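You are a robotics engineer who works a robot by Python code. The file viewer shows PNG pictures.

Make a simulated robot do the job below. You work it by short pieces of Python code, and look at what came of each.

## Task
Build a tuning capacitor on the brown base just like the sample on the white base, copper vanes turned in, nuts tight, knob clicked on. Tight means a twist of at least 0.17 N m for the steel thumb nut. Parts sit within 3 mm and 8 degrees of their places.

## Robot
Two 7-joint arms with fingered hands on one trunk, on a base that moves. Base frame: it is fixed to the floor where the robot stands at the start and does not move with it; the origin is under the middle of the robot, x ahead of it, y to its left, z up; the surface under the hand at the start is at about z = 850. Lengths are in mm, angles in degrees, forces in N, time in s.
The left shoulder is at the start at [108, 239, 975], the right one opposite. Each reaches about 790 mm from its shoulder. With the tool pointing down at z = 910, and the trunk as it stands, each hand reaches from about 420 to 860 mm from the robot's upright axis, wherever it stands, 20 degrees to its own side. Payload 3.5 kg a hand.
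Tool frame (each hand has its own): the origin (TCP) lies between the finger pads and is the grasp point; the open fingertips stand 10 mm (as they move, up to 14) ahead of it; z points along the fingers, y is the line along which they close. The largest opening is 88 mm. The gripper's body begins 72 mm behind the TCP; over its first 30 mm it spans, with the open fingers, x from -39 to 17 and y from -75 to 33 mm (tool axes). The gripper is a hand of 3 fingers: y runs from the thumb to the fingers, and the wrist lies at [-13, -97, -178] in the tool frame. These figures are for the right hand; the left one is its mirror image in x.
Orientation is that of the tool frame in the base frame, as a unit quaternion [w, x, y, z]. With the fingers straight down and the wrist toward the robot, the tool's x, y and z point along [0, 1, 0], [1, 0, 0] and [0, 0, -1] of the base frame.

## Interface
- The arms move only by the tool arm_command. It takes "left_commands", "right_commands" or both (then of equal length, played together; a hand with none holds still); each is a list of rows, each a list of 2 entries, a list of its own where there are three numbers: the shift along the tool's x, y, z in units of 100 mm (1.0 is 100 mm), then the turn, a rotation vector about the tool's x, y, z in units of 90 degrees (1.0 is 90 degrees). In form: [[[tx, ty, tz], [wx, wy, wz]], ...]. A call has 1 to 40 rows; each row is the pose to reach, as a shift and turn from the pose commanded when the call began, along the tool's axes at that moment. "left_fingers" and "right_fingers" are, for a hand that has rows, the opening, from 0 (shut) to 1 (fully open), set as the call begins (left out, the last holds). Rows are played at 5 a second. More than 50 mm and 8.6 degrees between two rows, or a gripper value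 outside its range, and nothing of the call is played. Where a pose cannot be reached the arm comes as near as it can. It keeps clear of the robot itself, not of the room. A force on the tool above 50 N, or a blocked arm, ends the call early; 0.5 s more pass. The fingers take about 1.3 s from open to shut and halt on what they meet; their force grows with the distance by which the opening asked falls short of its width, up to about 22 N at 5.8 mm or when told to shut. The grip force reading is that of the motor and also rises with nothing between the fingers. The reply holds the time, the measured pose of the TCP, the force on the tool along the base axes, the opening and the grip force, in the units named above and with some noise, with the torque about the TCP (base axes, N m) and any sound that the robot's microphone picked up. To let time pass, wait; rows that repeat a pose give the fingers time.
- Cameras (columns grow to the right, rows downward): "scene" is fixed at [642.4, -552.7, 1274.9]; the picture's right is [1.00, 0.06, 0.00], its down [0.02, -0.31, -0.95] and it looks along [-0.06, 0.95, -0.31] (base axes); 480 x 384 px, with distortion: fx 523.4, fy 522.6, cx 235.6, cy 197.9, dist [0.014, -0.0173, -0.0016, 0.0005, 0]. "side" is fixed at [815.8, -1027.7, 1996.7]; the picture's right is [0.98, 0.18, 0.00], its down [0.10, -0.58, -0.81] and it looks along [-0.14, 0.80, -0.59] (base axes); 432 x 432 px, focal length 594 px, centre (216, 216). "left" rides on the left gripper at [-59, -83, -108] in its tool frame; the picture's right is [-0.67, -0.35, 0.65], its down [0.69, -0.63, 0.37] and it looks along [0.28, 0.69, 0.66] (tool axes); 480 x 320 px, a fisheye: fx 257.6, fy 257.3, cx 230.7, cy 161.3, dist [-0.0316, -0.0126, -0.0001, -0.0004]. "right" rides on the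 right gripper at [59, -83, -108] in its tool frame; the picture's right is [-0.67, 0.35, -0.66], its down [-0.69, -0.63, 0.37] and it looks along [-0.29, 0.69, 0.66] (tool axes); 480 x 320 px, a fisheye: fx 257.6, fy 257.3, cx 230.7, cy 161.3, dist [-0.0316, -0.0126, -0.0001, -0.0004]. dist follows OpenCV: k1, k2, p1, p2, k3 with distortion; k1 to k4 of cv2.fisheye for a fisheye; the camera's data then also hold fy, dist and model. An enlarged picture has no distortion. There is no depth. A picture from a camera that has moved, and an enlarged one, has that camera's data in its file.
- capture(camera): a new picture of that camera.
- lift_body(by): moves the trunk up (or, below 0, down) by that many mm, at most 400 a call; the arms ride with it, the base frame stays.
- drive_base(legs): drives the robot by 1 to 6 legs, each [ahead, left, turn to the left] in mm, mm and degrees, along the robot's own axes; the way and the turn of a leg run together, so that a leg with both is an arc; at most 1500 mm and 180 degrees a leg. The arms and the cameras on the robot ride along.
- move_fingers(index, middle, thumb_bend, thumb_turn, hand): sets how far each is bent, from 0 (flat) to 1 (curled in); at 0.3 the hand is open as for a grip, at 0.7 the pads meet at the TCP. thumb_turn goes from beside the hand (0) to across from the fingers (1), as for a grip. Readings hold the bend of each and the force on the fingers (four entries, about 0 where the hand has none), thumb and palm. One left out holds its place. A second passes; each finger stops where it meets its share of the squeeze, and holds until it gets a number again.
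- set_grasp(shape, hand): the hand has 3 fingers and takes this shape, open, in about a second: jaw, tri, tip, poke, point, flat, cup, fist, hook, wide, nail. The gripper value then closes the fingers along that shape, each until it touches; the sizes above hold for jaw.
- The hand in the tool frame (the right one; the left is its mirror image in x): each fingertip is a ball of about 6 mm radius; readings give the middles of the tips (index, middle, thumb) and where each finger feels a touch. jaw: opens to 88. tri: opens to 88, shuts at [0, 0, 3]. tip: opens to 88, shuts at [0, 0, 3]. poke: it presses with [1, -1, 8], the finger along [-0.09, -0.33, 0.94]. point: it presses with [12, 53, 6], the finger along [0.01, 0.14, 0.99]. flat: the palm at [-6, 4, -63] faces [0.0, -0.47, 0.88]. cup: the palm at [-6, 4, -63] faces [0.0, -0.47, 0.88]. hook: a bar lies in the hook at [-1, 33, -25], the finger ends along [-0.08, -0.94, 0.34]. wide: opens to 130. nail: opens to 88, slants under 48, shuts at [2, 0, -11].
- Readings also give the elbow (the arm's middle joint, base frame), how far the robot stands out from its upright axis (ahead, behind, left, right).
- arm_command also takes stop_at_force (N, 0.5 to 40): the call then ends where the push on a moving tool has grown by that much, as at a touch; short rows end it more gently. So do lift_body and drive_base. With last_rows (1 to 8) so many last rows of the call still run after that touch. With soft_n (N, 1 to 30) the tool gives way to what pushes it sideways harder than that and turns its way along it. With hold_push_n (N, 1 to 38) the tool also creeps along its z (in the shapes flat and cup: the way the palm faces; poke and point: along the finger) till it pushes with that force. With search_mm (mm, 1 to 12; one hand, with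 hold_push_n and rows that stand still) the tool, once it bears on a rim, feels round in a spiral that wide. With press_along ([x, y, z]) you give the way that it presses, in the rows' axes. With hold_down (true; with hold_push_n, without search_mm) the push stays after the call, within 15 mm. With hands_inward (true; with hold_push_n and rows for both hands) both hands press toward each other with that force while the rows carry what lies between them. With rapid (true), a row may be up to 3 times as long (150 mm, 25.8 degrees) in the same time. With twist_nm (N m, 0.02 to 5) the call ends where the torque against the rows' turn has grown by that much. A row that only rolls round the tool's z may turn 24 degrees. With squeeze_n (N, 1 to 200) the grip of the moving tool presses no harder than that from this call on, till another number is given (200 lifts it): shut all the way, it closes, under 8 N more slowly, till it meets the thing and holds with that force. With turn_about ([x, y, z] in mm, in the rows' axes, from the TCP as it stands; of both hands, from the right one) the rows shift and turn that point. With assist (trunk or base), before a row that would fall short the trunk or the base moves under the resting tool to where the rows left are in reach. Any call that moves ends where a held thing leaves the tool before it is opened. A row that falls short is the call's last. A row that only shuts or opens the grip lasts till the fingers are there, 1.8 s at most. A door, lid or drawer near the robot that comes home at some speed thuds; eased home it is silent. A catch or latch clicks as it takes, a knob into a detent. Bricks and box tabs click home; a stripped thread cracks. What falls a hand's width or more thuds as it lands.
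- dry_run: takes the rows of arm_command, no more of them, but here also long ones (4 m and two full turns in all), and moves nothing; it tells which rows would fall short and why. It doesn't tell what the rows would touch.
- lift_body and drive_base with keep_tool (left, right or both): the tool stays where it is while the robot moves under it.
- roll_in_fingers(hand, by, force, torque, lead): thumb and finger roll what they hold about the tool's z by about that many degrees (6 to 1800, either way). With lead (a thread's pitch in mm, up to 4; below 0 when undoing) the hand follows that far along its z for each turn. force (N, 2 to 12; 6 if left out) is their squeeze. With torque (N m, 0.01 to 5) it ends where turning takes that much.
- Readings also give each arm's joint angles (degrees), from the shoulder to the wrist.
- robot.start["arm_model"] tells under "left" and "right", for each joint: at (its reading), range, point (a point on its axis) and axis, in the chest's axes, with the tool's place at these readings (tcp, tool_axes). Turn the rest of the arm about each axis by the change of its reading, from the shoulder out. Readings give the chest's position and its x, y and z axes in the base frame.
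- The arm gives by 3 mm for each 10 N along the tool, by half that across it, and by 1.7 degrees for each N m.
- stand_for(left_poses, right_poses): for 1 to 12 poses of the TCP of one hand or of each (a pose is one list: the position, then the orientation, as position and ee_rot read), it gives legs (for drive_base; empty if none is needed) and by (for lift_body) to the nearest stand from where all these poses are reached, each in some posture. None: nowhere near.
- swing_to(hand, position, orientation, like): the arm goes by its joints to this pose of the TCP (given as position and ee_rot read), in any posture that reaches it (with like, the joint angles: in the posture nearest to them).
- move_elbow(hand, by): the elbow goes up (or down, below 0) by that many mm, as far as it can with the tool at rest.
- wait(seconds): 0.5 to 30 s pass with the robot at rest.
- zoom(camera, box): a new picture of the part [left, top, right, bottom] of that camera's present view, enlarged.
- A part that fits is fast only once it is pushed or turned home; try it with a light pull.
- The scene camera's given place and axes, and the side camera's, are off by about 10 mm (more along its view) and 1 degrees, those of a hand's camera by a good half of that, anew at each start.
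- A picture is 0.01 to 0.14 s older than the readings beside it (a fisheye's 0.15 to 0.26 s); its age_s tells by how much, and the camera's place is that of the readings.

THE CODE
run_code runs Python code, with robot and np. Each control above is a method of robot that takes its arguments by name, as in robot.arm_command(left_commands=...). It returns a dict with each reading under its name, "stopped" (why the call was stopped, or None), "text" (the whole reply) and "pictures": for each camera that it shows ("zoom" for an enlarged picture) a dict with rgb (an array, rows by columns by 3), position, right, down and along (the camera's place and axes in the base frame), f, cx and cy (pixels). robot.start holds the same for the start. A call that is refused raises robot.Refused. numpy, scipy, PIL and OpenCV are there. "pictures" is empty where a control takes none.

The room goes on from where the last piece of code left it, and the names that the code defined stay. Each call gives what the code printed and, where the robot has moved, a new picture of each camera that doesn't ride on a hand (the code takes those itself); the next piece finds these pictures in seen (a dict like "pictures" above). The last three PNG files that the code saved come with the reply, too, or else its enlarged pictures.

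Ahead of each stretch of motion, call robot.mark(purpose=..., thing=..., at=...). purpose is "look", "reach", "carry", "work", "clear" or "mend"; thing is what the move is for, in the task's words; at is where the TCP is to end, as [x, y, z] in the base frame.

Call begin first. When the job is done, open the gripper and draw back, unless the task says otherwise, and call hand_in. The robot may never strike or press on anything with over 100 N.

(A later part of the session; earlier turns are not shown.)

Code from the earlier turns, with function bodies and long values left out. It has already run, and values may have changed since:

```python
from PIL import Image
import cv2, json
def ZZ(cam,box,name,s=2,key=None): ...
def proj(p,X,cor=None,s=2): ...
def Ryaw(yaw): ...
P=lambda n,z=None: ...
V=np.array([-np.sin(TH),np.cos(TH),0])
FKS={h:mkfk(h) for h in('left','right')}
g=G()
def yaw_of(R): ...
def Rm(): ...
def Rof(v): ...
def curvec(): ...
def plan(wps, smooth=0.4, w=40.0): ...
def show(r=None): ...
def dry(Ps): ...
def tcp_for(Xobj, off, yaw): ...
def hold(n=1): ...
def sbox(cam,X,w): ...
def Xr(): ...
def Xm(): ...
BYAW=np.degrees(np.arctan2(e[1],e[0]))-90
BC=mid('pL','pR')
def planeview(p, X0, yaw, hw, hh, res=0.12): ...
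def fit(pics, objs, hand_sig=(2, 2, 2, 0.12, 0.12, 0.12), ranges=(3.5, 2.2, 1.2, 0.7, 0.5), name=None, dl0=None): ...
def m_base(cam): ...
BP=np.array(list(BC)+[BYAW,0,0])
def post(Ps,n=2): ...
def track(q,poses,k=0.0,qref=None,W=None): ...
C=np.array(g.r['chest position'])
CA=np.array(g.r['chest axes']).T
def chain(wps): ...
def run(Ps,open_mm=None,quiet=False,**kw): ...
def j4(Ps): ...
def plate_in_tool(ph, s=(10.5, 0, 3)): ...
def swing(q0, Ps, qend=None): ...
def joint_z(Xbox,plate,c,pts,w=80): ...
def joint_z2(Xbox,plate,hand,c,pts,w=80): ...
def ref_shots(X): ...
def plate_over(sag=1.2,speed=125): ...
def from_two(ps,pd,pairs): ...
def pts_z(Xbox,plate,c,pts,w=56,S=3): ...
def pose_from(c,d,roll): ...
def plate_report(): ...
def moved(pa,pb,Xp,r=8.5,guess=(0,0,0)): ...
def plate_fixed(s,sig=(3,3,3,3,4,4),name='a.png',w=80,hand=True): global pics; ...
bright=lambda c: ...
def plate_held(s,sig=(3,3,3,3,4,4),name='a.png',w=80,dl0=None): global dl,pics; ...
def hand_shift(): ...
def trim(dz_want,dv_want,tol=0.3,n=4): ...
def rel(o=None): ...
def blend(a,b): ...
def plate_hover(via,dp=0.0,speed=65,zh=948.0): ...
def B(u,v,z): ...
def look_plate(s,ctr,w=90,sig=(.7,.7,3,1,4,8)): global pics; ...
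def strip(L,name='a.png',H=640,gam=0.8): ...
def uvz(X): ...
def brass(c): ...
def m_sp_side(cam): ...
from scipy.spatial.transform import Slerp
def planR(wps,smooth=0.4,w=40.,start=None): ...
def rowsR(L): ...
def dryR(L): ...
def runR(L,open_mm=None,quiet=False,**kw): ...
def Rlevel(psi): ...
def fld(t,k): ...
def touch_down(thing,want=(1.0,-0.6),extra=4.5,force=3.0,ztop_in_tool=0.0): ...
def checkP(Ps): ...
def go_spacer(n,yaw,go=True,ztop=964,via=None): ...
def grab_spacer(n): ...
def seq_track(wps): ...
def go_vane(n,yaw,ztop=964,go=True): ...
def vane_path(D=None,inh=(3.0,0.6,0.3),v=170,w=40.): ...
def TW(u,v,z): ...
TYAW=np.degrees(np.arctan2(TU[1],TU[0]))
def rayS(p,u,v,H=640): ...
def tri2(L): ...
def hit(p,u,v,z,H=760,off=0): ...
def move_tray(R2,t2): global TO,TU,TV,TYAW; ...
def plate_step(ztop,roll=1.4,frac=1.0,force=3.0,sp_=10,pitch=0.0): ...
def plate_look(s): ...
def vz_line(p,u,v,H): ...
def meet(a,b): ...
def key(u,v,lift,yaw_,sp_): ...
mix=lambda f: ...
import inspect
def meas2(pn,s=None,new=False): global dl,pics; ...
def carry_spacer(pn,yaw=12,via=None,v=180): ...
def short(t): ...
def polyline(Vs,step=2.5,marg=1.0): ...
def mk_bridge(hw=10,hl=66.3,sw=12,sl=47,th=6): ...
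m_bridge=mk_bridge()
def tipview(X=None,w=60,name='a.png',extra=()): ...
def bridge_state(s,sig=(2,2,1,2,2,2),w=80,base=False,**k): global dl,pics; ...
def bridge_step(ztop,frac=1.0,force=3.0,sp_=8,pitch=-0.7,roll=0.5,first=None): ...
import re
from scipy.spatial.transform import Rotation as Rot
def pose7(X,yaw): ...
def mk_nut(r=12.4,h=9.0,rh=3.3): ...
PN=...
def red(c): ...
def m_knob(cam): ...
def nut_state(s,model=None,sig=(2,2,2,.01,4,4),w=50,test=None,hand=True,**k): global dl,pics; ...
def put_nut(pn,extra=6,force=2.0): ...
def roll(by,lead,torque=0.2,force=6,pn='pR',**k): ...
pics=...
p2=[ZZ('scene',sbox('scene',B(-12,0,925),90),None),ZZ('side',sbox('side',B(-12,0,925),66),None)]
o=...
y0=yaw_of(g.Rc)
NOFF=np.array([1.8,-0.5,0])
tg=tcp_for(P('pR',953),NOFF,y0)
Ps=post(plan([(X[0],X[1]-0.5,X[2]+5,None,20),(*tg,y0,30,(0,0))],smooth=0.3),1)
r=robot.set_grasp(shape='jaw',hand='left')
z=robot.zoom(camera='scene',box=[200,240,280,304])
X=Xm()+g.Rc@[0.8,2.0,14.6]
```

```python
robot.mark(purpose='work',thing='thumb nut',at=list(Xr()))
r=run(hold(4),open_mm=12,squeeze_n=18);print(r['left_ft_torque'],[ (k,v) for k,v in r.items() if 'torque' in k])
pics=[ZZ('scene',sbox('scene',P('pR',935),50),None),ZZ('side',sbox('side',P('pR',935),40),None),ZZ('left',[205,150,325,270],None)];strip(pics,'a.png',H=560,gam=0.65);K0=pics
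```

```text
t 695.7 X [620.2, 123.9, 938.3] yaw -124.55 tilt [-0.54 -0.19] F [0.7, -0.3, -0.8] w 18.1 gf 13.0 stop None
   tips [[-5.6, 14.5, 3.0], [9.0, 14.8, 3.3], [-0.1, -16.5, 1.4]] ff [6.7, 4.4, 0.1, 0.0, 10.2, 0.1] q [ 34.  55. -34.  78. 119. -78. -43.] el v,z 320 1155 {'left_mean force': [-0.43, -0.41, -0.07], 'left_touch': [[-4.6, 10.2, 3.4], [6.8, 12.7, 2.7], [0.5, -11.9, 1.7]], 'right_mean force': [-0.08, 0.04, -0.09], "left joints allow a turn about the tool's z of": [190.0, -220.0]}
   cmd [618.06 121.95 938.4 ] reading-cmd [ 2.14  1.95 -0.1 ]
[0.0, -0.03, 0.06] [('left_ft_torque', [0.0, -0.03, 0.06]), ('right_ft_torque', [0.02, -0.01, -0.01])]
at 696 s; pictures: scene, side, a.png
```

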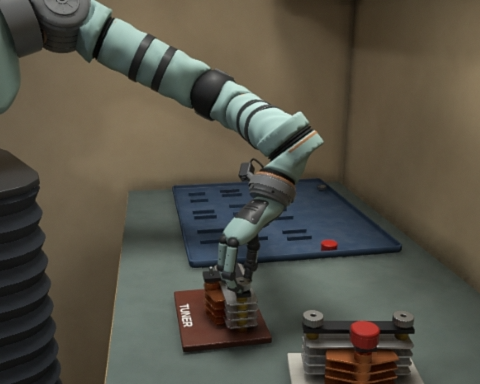

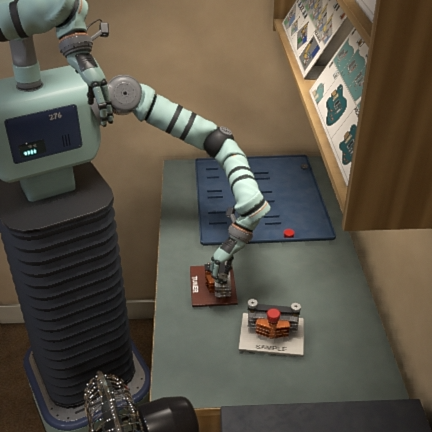

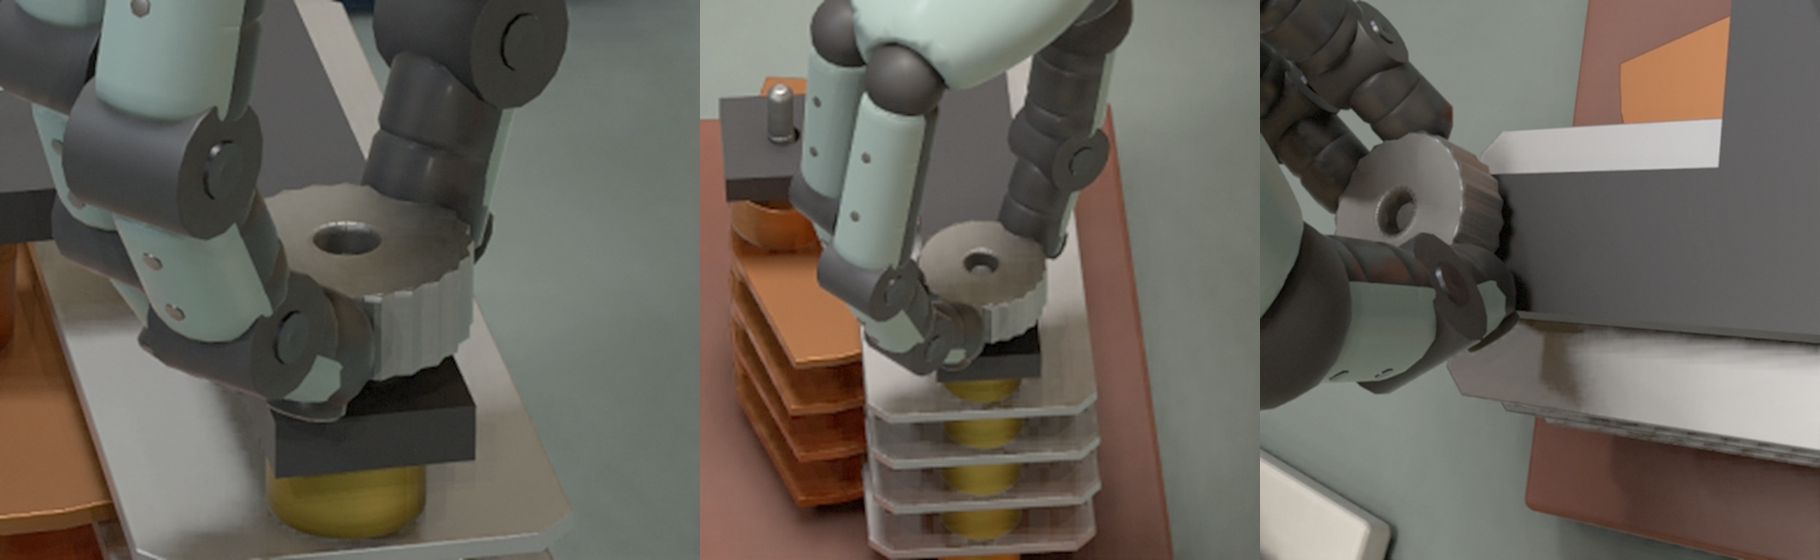

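```python
def twist(deg,tw=0.22,step=2.5,c=(1.3,0.2,0),pre=2,**kw):
    v=curvec();A=v[:3]+g.Rc@np.array(c);rd0=Xr()-g.Xc;ym=yaw_of(Rm());Ps=[v.copy() for _ in range(pre)]
    for a in np.arange(step,deg+1e-6,step):
        w=v.copy();w[3]-=a;w[:3]=A-Rof(w)@np.array(c);Ps.append(w)
    Ps=np.array(Ps);t=dry(Ps)
    if not t.startswith('every'): print(t);return
    r=run(Ps,twist_nm=tw,**kw)
    if r['stopped']: g.Xc=Xr()-rd0
    print('turned',(ym-yaw_of(Rm())+180)%360-180,'torque',r['left_ft_torque']);return r
r=twist(40,open_mm=0,squeeze_n=200)
pics=[ZZ('scene',sbox('scene',P('pR',935),50),None),ZZ('side',sbox('side',P('pR',935),40),None),ZZ('left',[205,150,325,270],None)];strip(pics,'a.png',H=560,gam=0.65);K1=pics
```

```text
t 701.2 X [620.3, 127.3, 936.2] yaw -163.74 tilt [ 0.11 -0.23] F [-3.9, 8.5, -0.7] w 18.0 gf 21.8 stop None
   tips [[-3.1, 13.4, 2.9], [9.0, 14.8, 3.3], [-0.5, -14.0, 1.8]] ff [12.8, 11.0, 0.0, 0.0, 23.3, 0.0] q [  47.   46.  -40.   56.  136. -113.  -68.] el v,z 250 1165 {'left_touch': [[-2.6, 9.9, 3.0], [7.8, 12.8, 3.1], [0.9, -10.6, 1.9]], "left joints allow a turn about the tool's z of": [150.0, -260.0]}
   cmd [618.86 122.36 938.4 ] reading-cmd [ 1.44  4.94 -2.2 ]
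turned 39.18769588452986 torque [0.02, 0.07, 0.23]
at 701 s; pictures: scene, side, a.png
```

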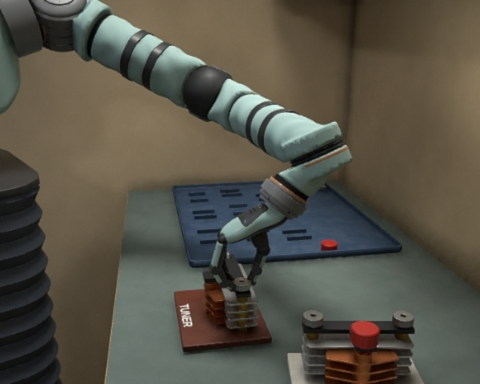

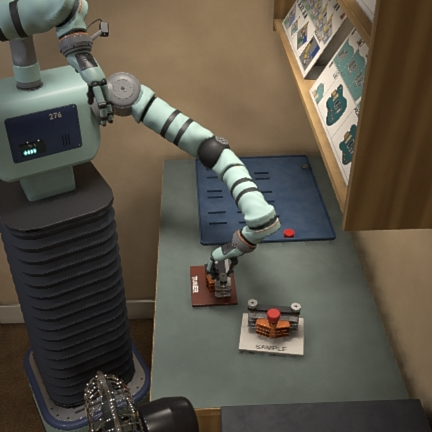

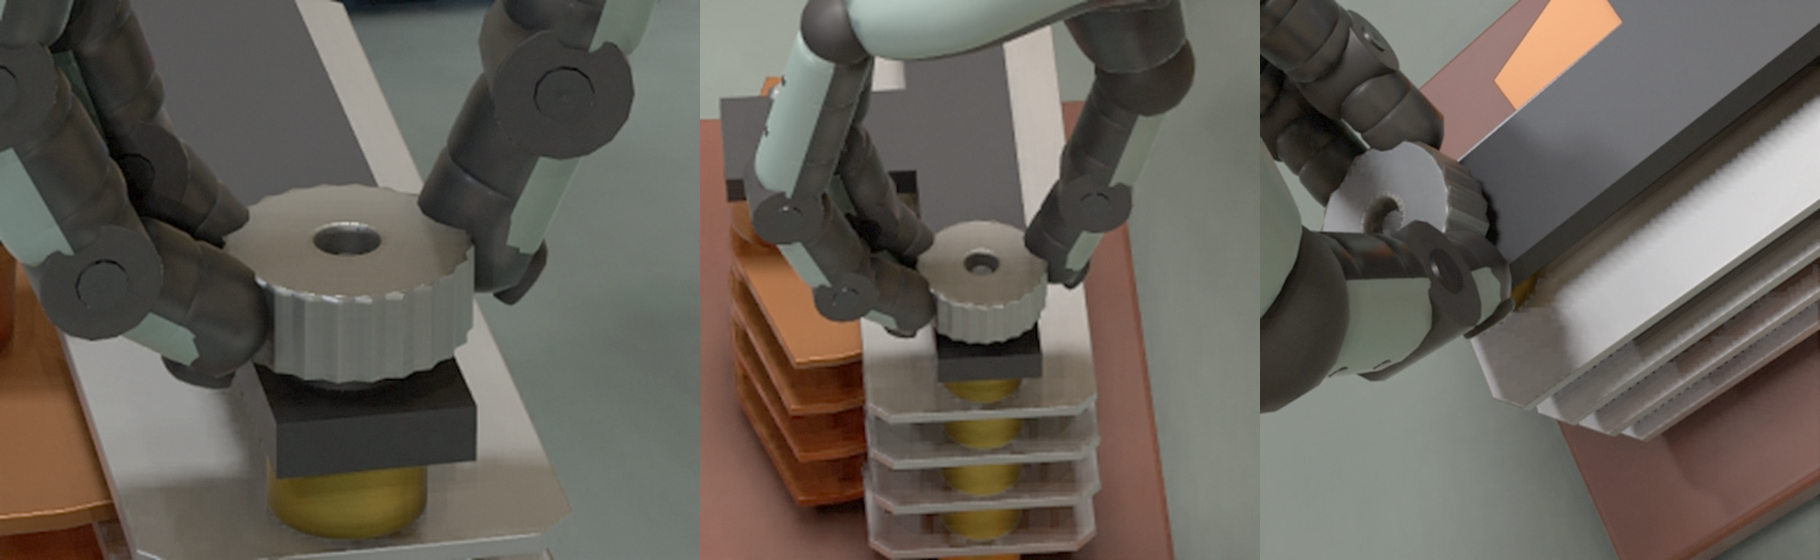

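```python
c=robot.capture(camera='left');print([k for k in c])
def torq(n=5):
    T=[];F=[]
    for i in range(n):
        r=robot.wait(seconds=0.5);T.append(r['left_ft_torque']);F.append(r['left_mean force'])
    g.r=r;T=np.array(T);print('Tz',T[:,2],'mean',T.mean(0).round(3),'F',np.mean(F,0).round(2));return T.mean(0)
if 'left_ft_torque' not in c: torq(4)
fr=[]
for t in g.log:
    m=re.search(r'left_ft_torque: (.*)',t);m2=re.search(r'left_finger forces: (.*)',t);m3=re.search(r'right_ft_torque: (.*)',t)
    if m and m2 and max(eval(m2.group(1)))<0.3: fr.append(eval(m.group(1))+eval(m3.group(1)))
fr=np.array(fr);print(len(fr),fr.mean(0).round(3),fr.std(0).round(3),fr[-8:,2])
def unwrap(p,z0=-8,z1=-1.5,a=(-150,-30),X=None):
    X=np.array([620.45,123.3,939.3]) if X is None else X
    an=np.radians(np.arange(a[0],a[1],0.15));zs=np.arange(z1,z0,-0.05)
    Pp=np.stack(np.broadcast_arrays(X[0]+12.2*np.cos(an)[None],X[1]+12.2*np.sin(an)[None],X[2]+zs[:,None]),-1)
    uv=(proj(p,Pp,s=1)-0.5).astype(np.float32);return cv2.remap(p['rgb'],uv[...,0],uv[...,1],cv2.INTER_CUBIC)
im=np.vstack([unwrap(K0[0]),unwrap(K1[0])]);Image.fromarray((255*np.clip(im/150.,0,1)).astype(np.uint8)).resize((1600,520)).save('a.png')
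```

```text
['stopped', 'text', 'taken', 'pictures']
Tz [0.2  0.14 0.16 0.2 ] mean [-0.01  0.04  0.17] F [-3.51  8.01  0.01]
103 [-0.  0. -0. -0. -0.  0.] [0.02 0.02 0.02 0.02 0.02 0.02] [-0.02  0.01 -0.02  0.    0.01  0.05 -0.04  0.01]
at 703 s; pictures: scene, side, a.png
```

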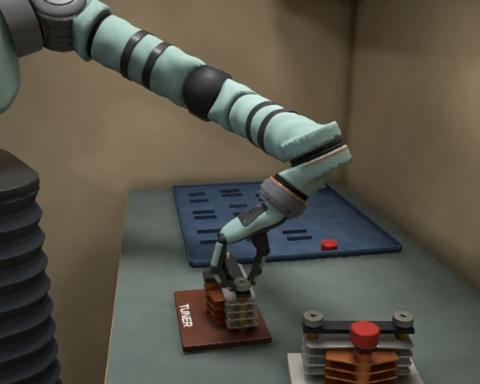

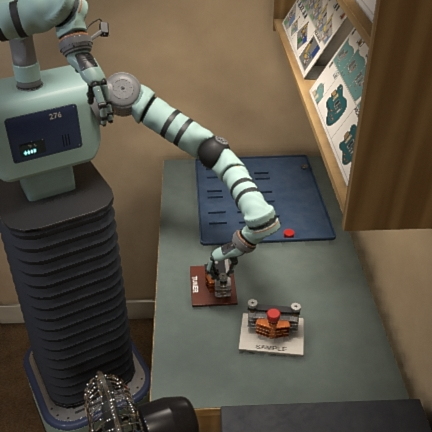

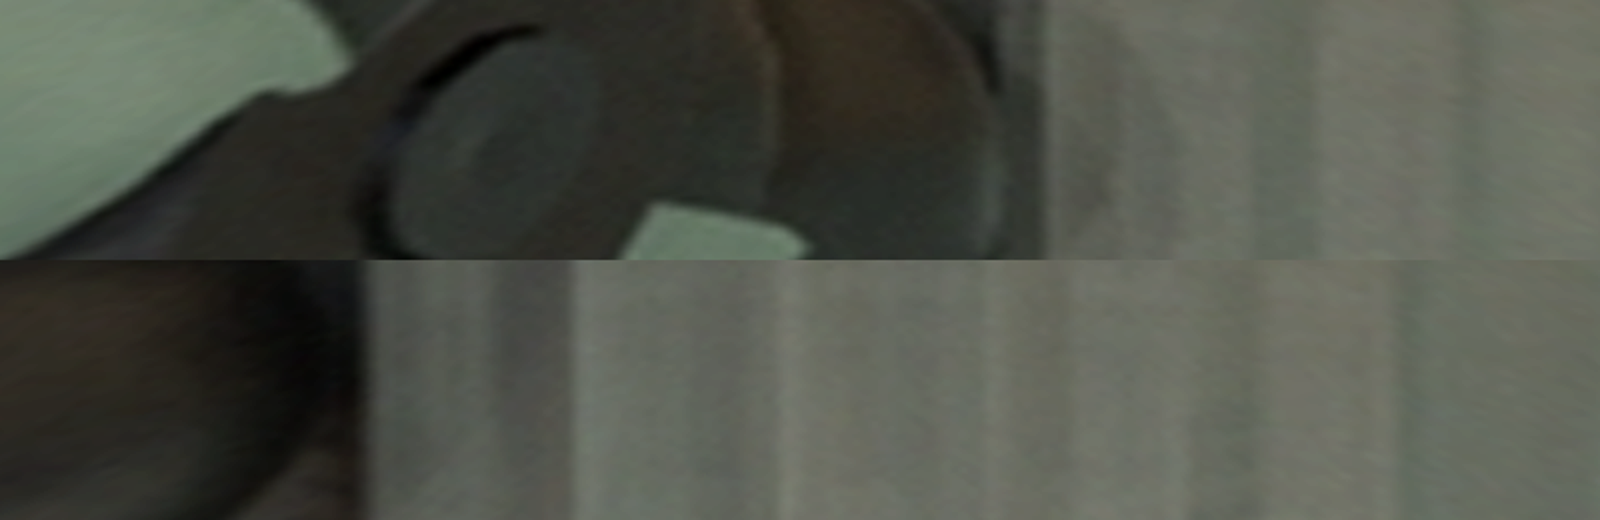

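```python
def twist(deg,tw=0.22,step=2.5,c=(1.3,0.2,0),pre=2,shift=(0,0,0),**kw):
    v=curvec();A=v[:3]+g.Rc@np.array(c);rd0=Xr()-g.Xc;ym=yaw_of(Rm());Ps=[v.copy() for _ in range(pre)];sh=g.Rc@np.array(shift,float)
    for a in np.arange(step,deg+1e-6,step):
        w=v.copy();w[3]-=a;w[:3]=A-Rof(w)@np.array(c)+sh*min(1,2*a/deg);Ps.append(w)
    Ps=np.array(Ps);t=dry(Ps)
    if not t.startswith('every'): print(t);return
    r=run(Ps,twist_nm=tw,**kw) if tw else run(Ps,**kw)
    if r['stopped']: g.Xc=Xr()-rd0
    print('turned',(ym-yaw_of(Rm())+180)%360-180,'torque',r['left_ft_torque']);return r
def knurl(pn='pR'):
    pics=[ZZ('scene',sbox('scene',P(pn,935),50),None),ZZ('side',sbox('side',P(pn,935),40),None),ZZ('left',[205,150,325,270],None)];strip(pics,'a.png',H=560,gam=0.65);return pics
def cmpk(Ks,X=None,name='b.png'):
    im=np.vstack([unwrap(K[0],X=X) for K in Ks]);Image.fromarray((255*np.clip((im-40.)/70.,0,1)).astype(np.uint8)).resize((1600,150*len(Ks))).save(name)
r=twist(10,tw=0.09,pre=0,c=(2.5,0.2,0),shift=(1.6,0,0))
K2=knurl();cmpk([K0,K1,K2]);torq(3)
```

```text
t 704.5 X [620.3, 126.1, 937.0] yaw -173.51 tilt [-0.15 -0.17] F [-1.9, 8.9, -0.8] w 18.0 gf 21.8 stop None
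   tips [[-3.1, 13.4, 2.9], [9.0, 14.8, 3.3], [-0.5, -14.0, 1.8]] ff [11.5, 11.1, 0.1, 0.0, 24.0, 0.0] q [  51.   43.  -41.   50.  138. -121.  -73.] el v,z 223 1169 {'left_touch': [[-2.8, 9.9, 2.8], [7.7, 12.5, 3.8], [0.5, -10.5, 1.7]], "left joints allow a turn about the tool's z of": [140.0, -270.0]}
   cmd [619.73 120.87 938.4 ] reading-cmd [ 0.57  5.23 -1.4 ]
turned 9.453400411921479 torque [0.04, 0.05, 0.21]
Tz [0.21 0.25 0.23] mean [0.01 0.04 0.23] F [-1.3   9.79  0.2 ]
at 706 s; pictures: scene, side, a.png, b.png
```

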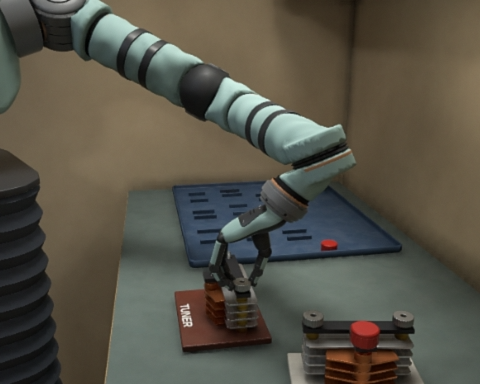

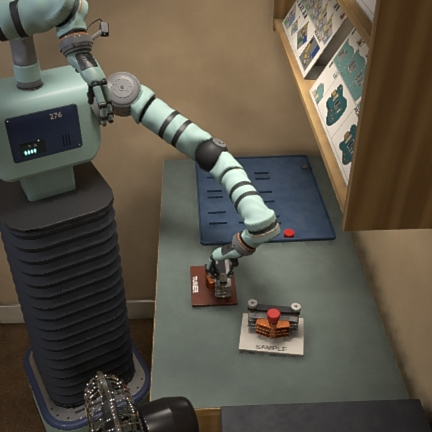

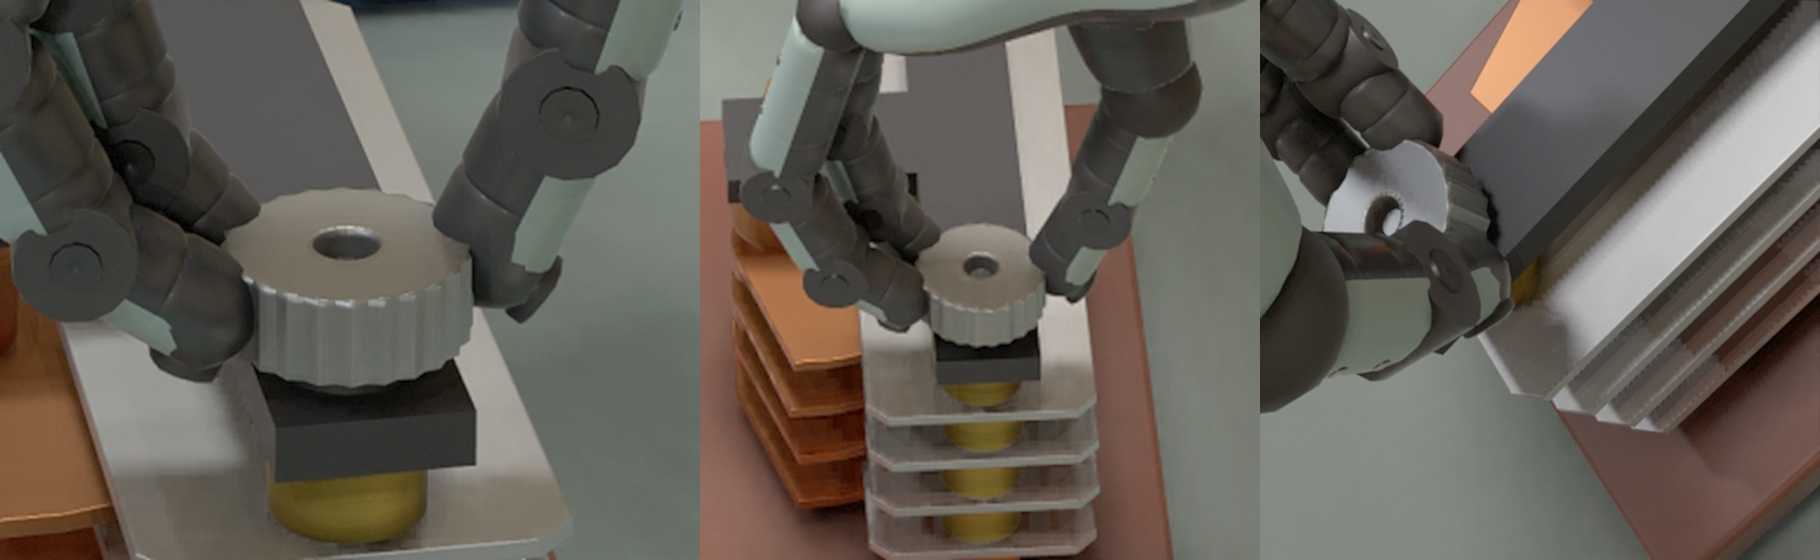

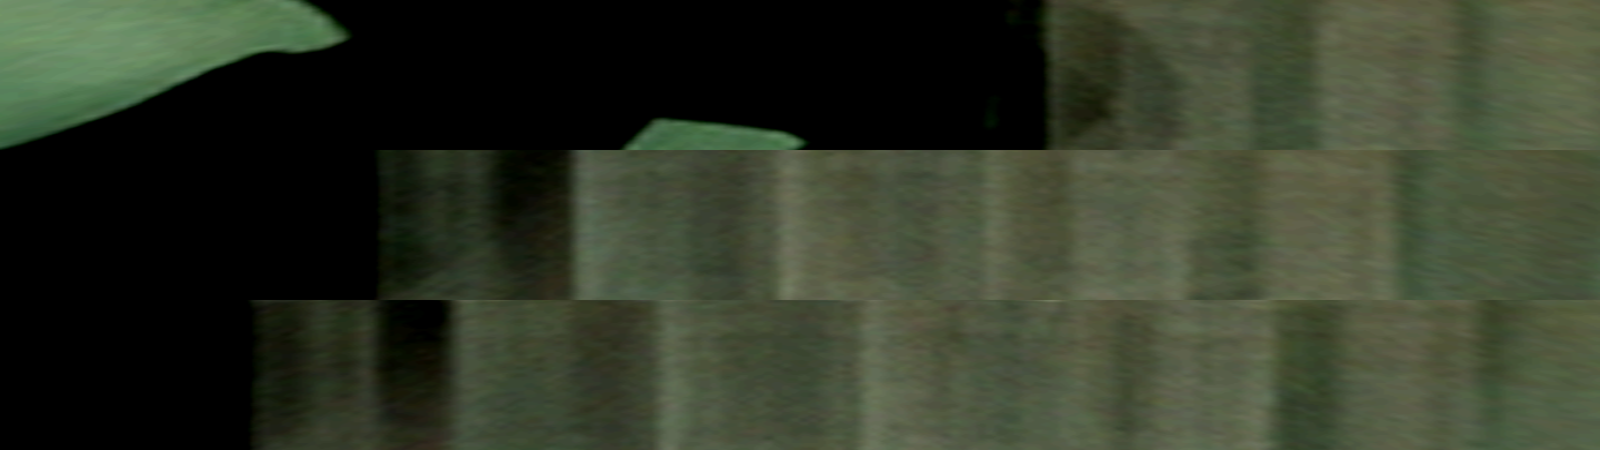

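```python
robot.mark(purpose='clear',thing='thumb nut',at=list(Xr()))
rd=np.array([1.9,2.0,-0.3]);r=run(hold(2),open_mm=40);print(r['left_ft_torque'])
K3=knurl();cmpk([K2,K3])
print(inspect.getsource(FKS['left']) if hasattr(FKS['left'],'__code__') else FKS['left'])
am=robot.start['arm_model']['left'];print(am if len(str(am))<2500 else str(am)[:2500]);print(V)
```

```text
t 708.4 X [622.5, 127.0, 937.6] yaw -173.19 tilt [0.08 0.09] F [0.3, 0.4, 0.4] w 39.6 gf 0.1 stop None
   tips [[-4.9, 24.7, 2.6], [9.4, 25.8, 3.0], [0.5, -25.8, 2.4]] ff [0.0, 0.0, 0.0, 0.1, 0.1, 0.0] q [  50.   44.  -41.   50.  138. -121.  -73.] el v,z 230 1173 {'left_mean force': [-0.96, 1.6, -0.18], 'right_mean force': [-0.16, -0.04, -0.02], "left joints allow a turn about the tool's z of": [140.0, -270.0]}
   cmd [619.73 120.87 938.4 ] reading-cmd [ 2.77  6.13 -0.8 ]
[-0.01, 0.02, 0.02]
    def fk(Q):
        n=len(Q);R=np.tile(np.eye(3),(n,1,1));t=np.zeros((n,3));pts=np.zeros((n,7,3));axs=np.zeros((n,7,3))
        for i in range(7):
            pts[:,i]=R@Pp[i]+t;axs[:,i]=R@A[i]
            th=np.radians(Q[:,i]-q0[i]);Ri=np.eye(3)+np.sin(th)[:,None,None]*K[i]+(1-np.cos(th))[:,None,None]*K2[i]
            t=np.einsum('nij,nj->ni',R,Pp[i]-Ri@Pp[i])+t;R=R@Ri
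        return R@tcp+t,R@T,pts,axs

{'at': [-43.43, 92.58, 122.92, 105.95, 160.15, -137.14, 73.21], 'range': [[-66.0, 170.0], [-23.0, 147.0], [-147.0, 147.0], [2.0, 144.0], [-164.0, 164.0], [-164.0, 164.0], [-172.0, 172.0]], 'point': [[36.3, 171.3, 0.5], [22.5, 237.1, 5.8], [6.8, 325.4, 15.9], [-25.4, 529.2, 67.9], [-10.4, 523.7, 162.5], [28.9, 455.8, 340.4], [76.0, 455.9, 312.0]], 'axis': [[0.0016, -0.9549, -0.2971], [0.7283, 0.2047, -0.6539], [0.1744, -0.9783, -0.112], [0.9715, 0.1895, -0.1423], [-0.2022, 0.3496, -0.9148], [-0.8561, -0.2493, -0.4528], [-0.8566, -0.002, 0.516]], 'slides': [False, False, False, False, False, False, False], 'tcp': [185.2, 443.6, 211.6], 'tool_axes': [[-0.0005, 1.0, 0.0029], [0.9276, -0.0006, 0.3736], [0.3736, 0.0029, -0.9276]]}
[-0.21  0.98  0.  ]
at 708 s; pictures: scene, side, a.png, b.png
```

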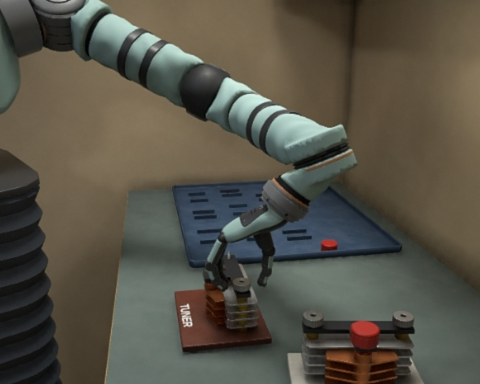

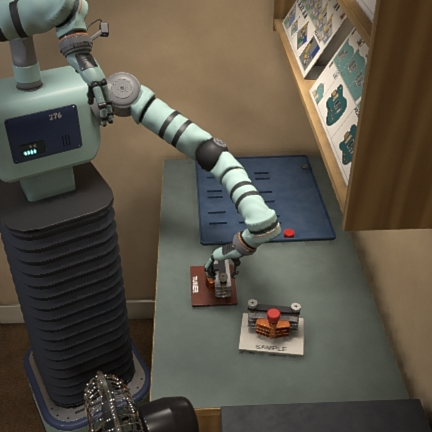

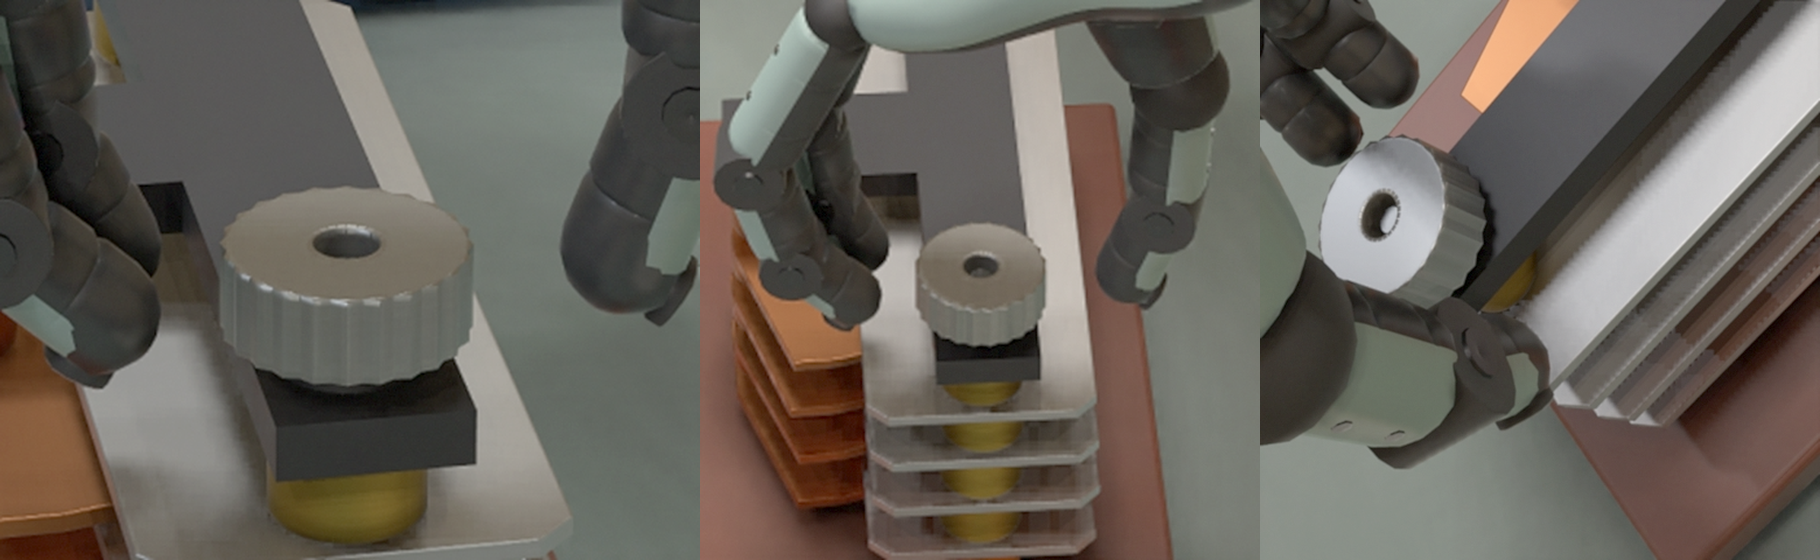

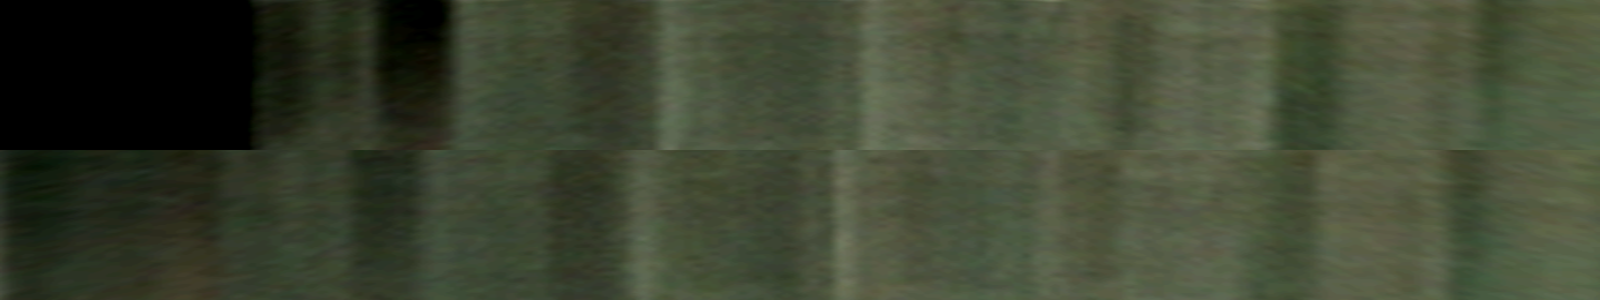

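```python
C0=np.array(g.r['chest position']);CA0=np.array(g.r['chest axes']).T;print(C0,C)
def ik_from(q,X,R,Cc,CAa,n=30):
    global C,CA
    Cs,CAs=C,CA;C,CA=Cc,CAa
    try:
        Xf,Rf,_,_=[a[0] for a in FKS['left'](np.array(q,float)[None])];X0=C+CA@Xf;R0=CA@Rf
        S=Slerp([0,1],Rot.from_matrix([R0,R]));T=track(q,[(X0+(X-X0)*t,S(t).as_matrix()) for t in np.linspace(0,1,n)[1:]])
        q1,pts=T[-1];Xf=FKS['left'](q1[None])[0][0];return q1,pts,np.linalg.norm(C+CA@Xf-X)
    finally: C,CA=Cs,CAs
qS=[-25,50,43,52,70,-48,10]
from scipy.optimize import least_squares as LS
def maxreach(X,R,Cc,CAa):
    # best q4 (most bent) is what tells the margin
    q,pts,e=ik_from(qS,X,R,Cc,CAa);return q,pts,e
for sh_ in (80,110,140):
    for dz in (0,-60,-120,-200):
        Cc=C0+np.array([0.0,1.0,0])*sh_+[0,0,dz];out=[]
        for yw in (75,85,95):
            q,pts,e=maxreach(P('N2',866),Ryaw(yw),Cc,CA0);out.append('q4 %4.0f e %4.0f'%(q[3],e))
        print(sh_,dz,out,'shoulder',pts[1].round(),'v %.0f'%(pts[1]@V),'el',pts[3].round(),'v %.0f'%(pts[3]@V))
a=robot.capture(camera='side')
```

```text
[  67.7  314.6 1286.9] [  67.   315.6 1289.7]
80 0 ['q4   19 e    0', 'q4   -2 e   18', 'q4 1242 e  770'] shoulder [ 260.  531. 1300.] v 462 el [  76.  294. 1259.] v 271
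80 -60 ['q4   43 e    0', 'q4   33 e    0', 'q4    1 e    5'] shoulder [ 281.  510. 1229.] v 438 el [ 565.  602. 1182.] v 466
80 -120 ['q4   53 e    0', 'q4   46 e    0', 'q4   35 e    0'] shoulder [ 277.  517. 1166.] v 445 el [ 519.  658. 1054.] v 531
80 -200 ['q4   59 e    0', 'q4   53 e    0', 'q4   44 e    0'] shoulder [ 276.  517. 1086.] v 446 el [519. 674. 998.] v 547
110 0 ['q4   34 e    0', 'q4   16 e    0', 'q4 -203 e  842'] shoulder [ 257.  557. 1313.] v 489 el [ 324.  305. 1160.] v 228
110 -60 ['q4   50 e    0', 'q4   43 e    0', 'q4   30 e    0'] shoulder [ 278.  545. 1227.] v 473 el [ 522.  663. 1093.] v 535
110 -120 ['q4   59 e    0', 'q4   53 e    0', 'q4   44 e    0'] shoulder [ 277.  546. 1166.] v 474 el [ 514.  679. 1034.] v 553
110 -200 ['q4   64 e    0', 'q4   59 e    0', 'q4   51 e    0'] shoulder [ 276.  547. 1086.] v 475 el [519. 692. 979.] v 564
140 0 ['q4   42 e    0', 'q4   32 e    0', 'q4    1 e 1456'] shoulder [ 278.  560. 1317.] v 487 el [ 468.  778. 1404.] v 659
140 -60 ['q4   56 e    0', 'q4   49 e    0', 'q4   39 e    0'] shoulder [ 278.  575. 1227.] v 502 el [ 515.  683. 1073.] v 557
140 -120 ['q4   64 e    0', 'q4   58 e    0', 'q4   50 e    0'] shoulder [ 277.  576. 1166.] v 503 el [ 513.  694. 1018.] v 568
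140 -200 ['q4   69 e    0', 'q4   63 e    0', 'q4   57 e    0'] shoulder [ 277.  576. 1086.] v 503 el [522. 704. 963.] v 576
at 708 s; pictures: none, as the robot has not moved
```

```python
qT=[7,24,-8,120,43,-142,123]
for sh_,dz in ((100,-90),(110,-70),(120,-60),(100,-120)):
    Cc=C0+V*sh_+[0,0,dz];print('shift',sh_,dz)
    for yw in (80,90):
        q,pts,e=maxreach(P('N2',866),Ryaw(yw),Cc,CA0);print('  N2',yw,q.round(),'e %.0f'%e,'el',pts[3].round(),'v %.0f'%(pts[3]@V),'wrist',pts[5].round())
    for nm,X,yw in (('pL',P('pL',951),13),('pL',P('pL',938),-50),('sh',P('sh',955),13),('sh',P('sh',955),-20),('K',P('K',868),13)):
        q,pts,e=ik_from(qT,X,Ryaw(yw),Cc,CA0);print('  ',nm,yw,q.round(),'e %.0f'%e,'el',pts[3].round(),'v %.0f'%(pts[3]@V))
pv=planeview(PN['N2'][1],TW(255,120,864.8),TYAW+90,40,45,res=0.15)
Image.fromarray((255*(pv/255.)**0.7).astype(np.uint8)).save('b.png')
ZZ('side',[0,0,432,432],'a.png',s=2)['f']
```

```text
shift 100 -90
  N2 80 [  7.  61.  39.  36.  30. -92. 102.] e 0 el [ 492.  674. 1071.] v 552 wrist [ 771.  741. 1044.]
  N2 90 [ 19.  66.  34.  18.  24. -89. 108.] e 0 el [ 522.  645. 1105.] v 518 wrist [ 787.  737. 1044.]
   pL 13 [  30.    9.    0.  107.   44. -161.  124.] e 0 el [393. 418. 950.] v 324
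   pL -50 [  21.   47.  -12.  114.   67. -100.   62.] e 0 el [ 493.  574. 1012.] v 454
   sh 13 [  37.    5.   -4.   97.   40. -160.  128.] e 0 el [385. 376. 969.] v 284
   sh -20 [  33.   26.  -15.  107.   56. -136.  102.] e 0 el [457. 455. 981.] v 346
   K 13 [ 12.  51.   2.  88.  48. -99.  94.] e 0 el [ 481.  623. 1016.] v 505
shift 110 -70
  N2 80 [ 10.  60.  38.  32.  27. -89. 102.] e 0 el [ 495.  672. 1088.] v 550 wrist [ 771.  741. 1044.]
  N2 90 [ 25.  67.  30.   8.  20. -81. 107.] e 5 el [ 515.  654. 1113.] v 528 wrist [ 782.  741. 1048.]
   pL 13 [  30.   12.   -4.  103.   44. -155.  125.] e 0 el [400. 438. 971.] v 342
   pL -50 [ 22.  47. -15. 111.  63. -95.  61.] e 0 el [ 491.  581. 1032.] v 462
   sh 13 [  37.    7.   -7.   93.   40. -154.  129.] e 0 el [393. 393. 990.] v 299
   sh -20 [  33.   27.  -18.  104.   53. -129.  101.] e 0 el [ 459.  468. 1004.] v 358
   K 13 [ 13.  50.  -2.  84.  46. -95.  94.] e 0 el [ 481.  624. 1034.] v 507
shift 120 -60
  N2 80 [ 12.  59.  37.  31.  25. -87. 102.] e 0 el [ 496.  673. 1095.] v 551 wrist [ 771.  741. 1044.]
  N2 90 [   6.   57.   42.   40.   29. -102.  115.] e 36 el [ 529.  641. 1141.] v 513 wrist [ 782.  737. 1045.]
   pL 13 [  30.   14.   -6.  100.   43. -151.  125.] e 0 el [404. 449. 985.] v 352
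   pL -50 [ 23.  47. -18. 108.  61. -92.  61.] e 0 el [ 490.  583. 1042.] v 464
   sh 13 [  38.    9.  -10.   90.   40. -150.  129.] e 0 el [ 397.  402. 1004.] v 308
   sh -20 [  34.   28.  -20.  101.   51. -125.  100.] e 0 el [ 459.  474. 1017.] v 364
   K 13 [ 15.  49.  -4.  81.  44. -94.  94.] e 0 el [ 481.  625. 1043.] v 507
shift 100 -120
  N2 80 [  5.  63.  41.  42.  35. -99. 104.] e 0 el [ 489.  683. 1046.] v 562 wrist [ 771.  741. 1044.]
  N2 90 [  14.   65.   38.   30.   30. -100.  111.] e 0 el [ 511.  661. 1066.] v 536 wrist [ 787.  737. 1044.]
   pL 13 [  34.    5.    5.  108.   44. -168.  122.] e 0 el [384. 392. 929.] v 300
   pL -50 [  23.   45.   -7.  115.   72. -109.   64.] e 0 el [495. 560. 982.] v 441
   sh 13 [  41.    1.    1.   98.   40. -165.  127.] e 0 el [377. 356. 949.] v 266
   sh -20 [  36.   22.  -10.  109.   60. -145.  103.] e 0 el [450. 434. 954.] v 327
   K 13 [  13.   51.    5.   90.   51. -106.   94.] e 0 el [484. 620. 988.] v 502
at 708 s; pictures: b.png, a.png
```

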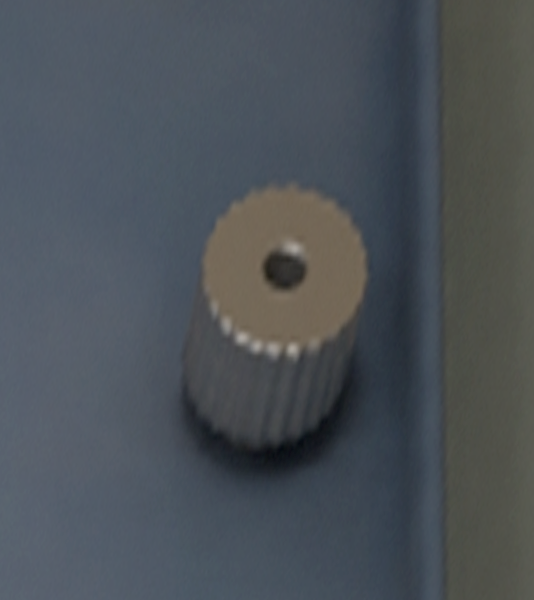

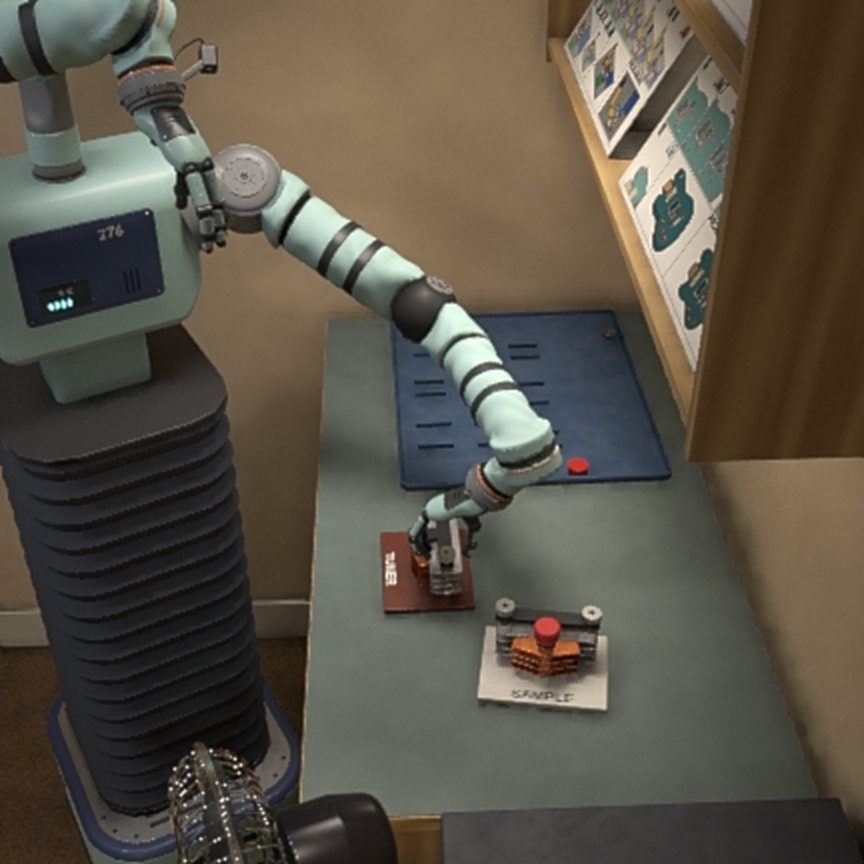

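```python
print(robot.start['chest position'],robot.start['chest axes'],robot.start['trunk travel left (down, up)'])
for sh_,dz in ((0,-150),(0,-200),(0,-240),(50,-120),(50,-200)):
    Cc=C0+V*sh_+[0,0,dz];print('shift',sh_,dz)
    for yw in (66,70,75):
        q,pts,e=maxreach(P('N2',866),Ryaw(yw),Cc,CA0);print('  N2',yw,q.round(),'e %.0f'%e,'el',pts[3].round(),'v %.0f'%(pts[3]@V),'dist %.0f'%np.linalg.norm(pts[5]-pts[1]))
for yw in (66,72,78):
    print(yw,robot.stand_for(left_poses=[pose7(P('N2',865),yw),pose7(P('N2',900),yw)])['text'])
print('S10',maxreach(np.array([818.4,743,869.9]),Ryaw(11.6),C0,CA0)[0])
```

```text
[85.3, 2.1, 979.3] [[0.9286, -0.0007, -0.3712], [0.0, 1.0, -0.0018], [0.3712, 0.0016, 0.9286]] [-75.0, 380.0]
shift 0 -150
  N2 66 [-13.  70.  45.  36.  49. -80.  77.] e 0 el [ 483.  642. 1054.] v 524 dist 576
  N2 70 [-10.  71.  44.  34.  47. -82.  81.] e 0 el [ 490.  635. 1056.] v 515 dist 579
  N2 75 [ -6.  72.  42.  29.  44. -83.  84.] e 0 el [ 502.  624. 1062.] v 502 dist 583
shift 0 -200
  N2 66 [-18.  74.  48.  41.  55. -88.  79.] e 0 el [ 479.  654. 1025.] v 536 dist 570
  N2 70 [-15.  74.  47.  39.  53. -89.  83.] e 0 el [ 486.  647. 1027.] v 528 dist 573
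  N2 75 [-11.  75.  45.  35.  51. -91.  87.] e 0 el [ 496.  637. 1030.] v 516 dist 577
shift 0 -240
  N2 66 [-22.  77.  50.  42.  60. -92.  80.] e 0 el [ 479.  659. 1007.] v 540 dist 569
  N2 70 [-19.  78.  49.  40.  58. -94.  84.] e 0 el [ 486.  652. 1008.] v 532 dist 572
  N2 75 [-14.  79.  47.  36.  56. -96.  88.] e 0 el [ 496.  642. 1011.] v 521 dist 576
shift 50 -120
  N2 66 [ -9.  64.  43.  44.  43. -85.  85.] e 0 el [ 471.  676. 1053.] v 559 dist 566
  N2 70 [ -6.  65.  42.  42.  41. -87.  88.] e 0 el [ 478.  669. 1054.] v 551 dist 569
  N2 75 [ -3.  66.  42.  38.  39. -89.  93.] e 0 el [ 488.  660. 1058.] v 540 dist 574
shift 50 -200
  N2 66 [-15.  71.  47.  51.  54. -97.  89.] e 0 el [ 469.  696. 1008.] v 579 dist 554
  N2 70 [ -12.   71.   46.   49.   53. -100.   93.] e 0 el [ 476.  689. 1008.] v 571 dist 558
  N2 75 [  -8.   71.   45.   46.   50. -102.   97.] e 0 el [ 484.  680. 1009.] v 560 dist 563
66 legs: [[-75.0, 75.0, 0.0]]
by: -200.0
72 legs: [[-75.0, 75.0, 0.0]]
by: -200.0
78 legs: [[-75.0, 75.0, 0.0]]
by: -200.0
S10 [ -3.71  59.28  39.37  22.72  71.95 -43.92  -8.25]
at 708 s; pictures: scene, side
```

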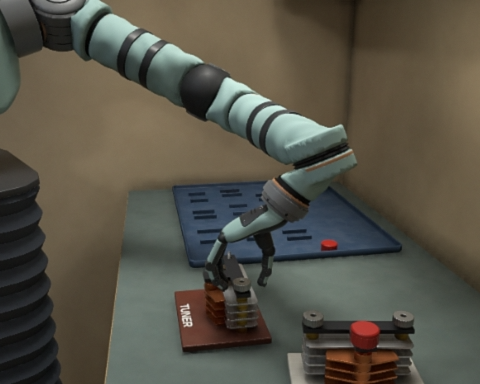

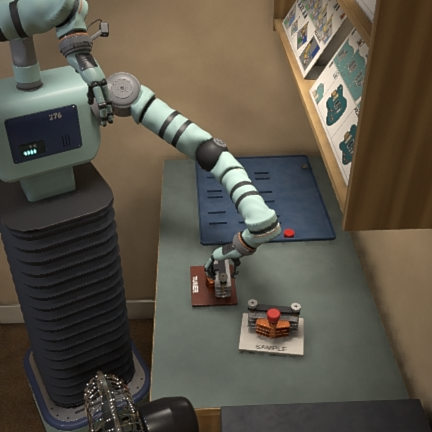

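```python
g.Xc=Xr()+[-1,-2,0];X=Xm();y0=yaw_of(g.Rc);print(y0)
Ps=plan([(X[0],X[1],965,None,90),(645,235,985,-110,200,(0,0)),(690,420,1015,-30,200),(735,690,1055,55,200)],w=41.5)
ok=checkP(Ps)
T=track(g.r['left_joint angles'],[(v[:3],Rof(v)) for v in Ps])
for v,(q,p) in list(zip(Ps,T))[::3]: print(v[:4].round(),q.round(),'el',p[3].round(),'wr',p[5].round())
print(short(dry(Ps)))
```

```text
-174.2977182317694
32 every row is in reach j4 max 116 j6 min -123 j7 max 45 el v max 504 end [-57. 144. -44.  93. 180.  -4.  45.]
[ 622.  125.  942. -174.] [  52.   42.  -42.   48.  138. -123.  -74.] el [ 547.  346. 1173.] wr [ 719.  122. 1120.]
[ 626.  145.  969. -163.] [  46.   51.  -39.   61.  140. -115.  -64.] el [ 560.  396. 1179.] wr [ 722.  161. 1146.]
[ 635.  186.  976. -139.] [ 33.  62. -31.  77. 134. -95. -53.] el [ 558.  479. 1182.] wr [ 716.  241. 1154.]
[ 644.  228.  984. -114.] [ 18.  73. -24.  91. 126. -73. -41.] el [ 543.  551. 1203.] wr [ 695.  311. 1161.]
[656. 281. 992. -90.] [ -0.  85. -16. 101. 118. -50. -27.] el [ 521.  610. 1253.] wr [ 669.  378. 1170.]
[ 670.  337. 1002.  -66.] [-25. 103.  -8. 108. 106. -20.  -5.] el [ 507.  623. 1345.] wr [ 642.  430. 1179.]
[ 683.  393. 1011.  -42.] [-40. 135. -22. 114. 117.  21.   3.] el [ 514.  515. 1451.] wr [ 620.  467. 1188.]
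[ 697.  459. 1021.  -18.] [-40. 142. -33. 116. 134.  28.   8.] el [ 509.  487. 1468.] wr [ 608.  501. 1199.]
[ 709.  536. 1032.    7.] [-41. 145. -40. 114. 147.  25.  18.] el [ 508.  479. 1471.] wr [ 612.  538. 1210.]
[ 722.  613. 1044.   31.] [-46. 145. -44. 107. 163.  14.  30.] el [ 513.  475. 1464.] wr [ 633.  574. 1221.]
[ 734.  683. 1054.   53.] [-56. 144. -44.  95. 179.  -2.  43.] el [ 527.  474. 1441.] wr [ 665.  614. 1232.]
every row is in reach | left fingertips at the last pose, as now bent (base frame): [[753.0, 706.0, 1051.0], [742.0, 714.0, 1051.0], [720.0, 667.0, 1052.0]]
at 708 s; pictures: scene, side
```

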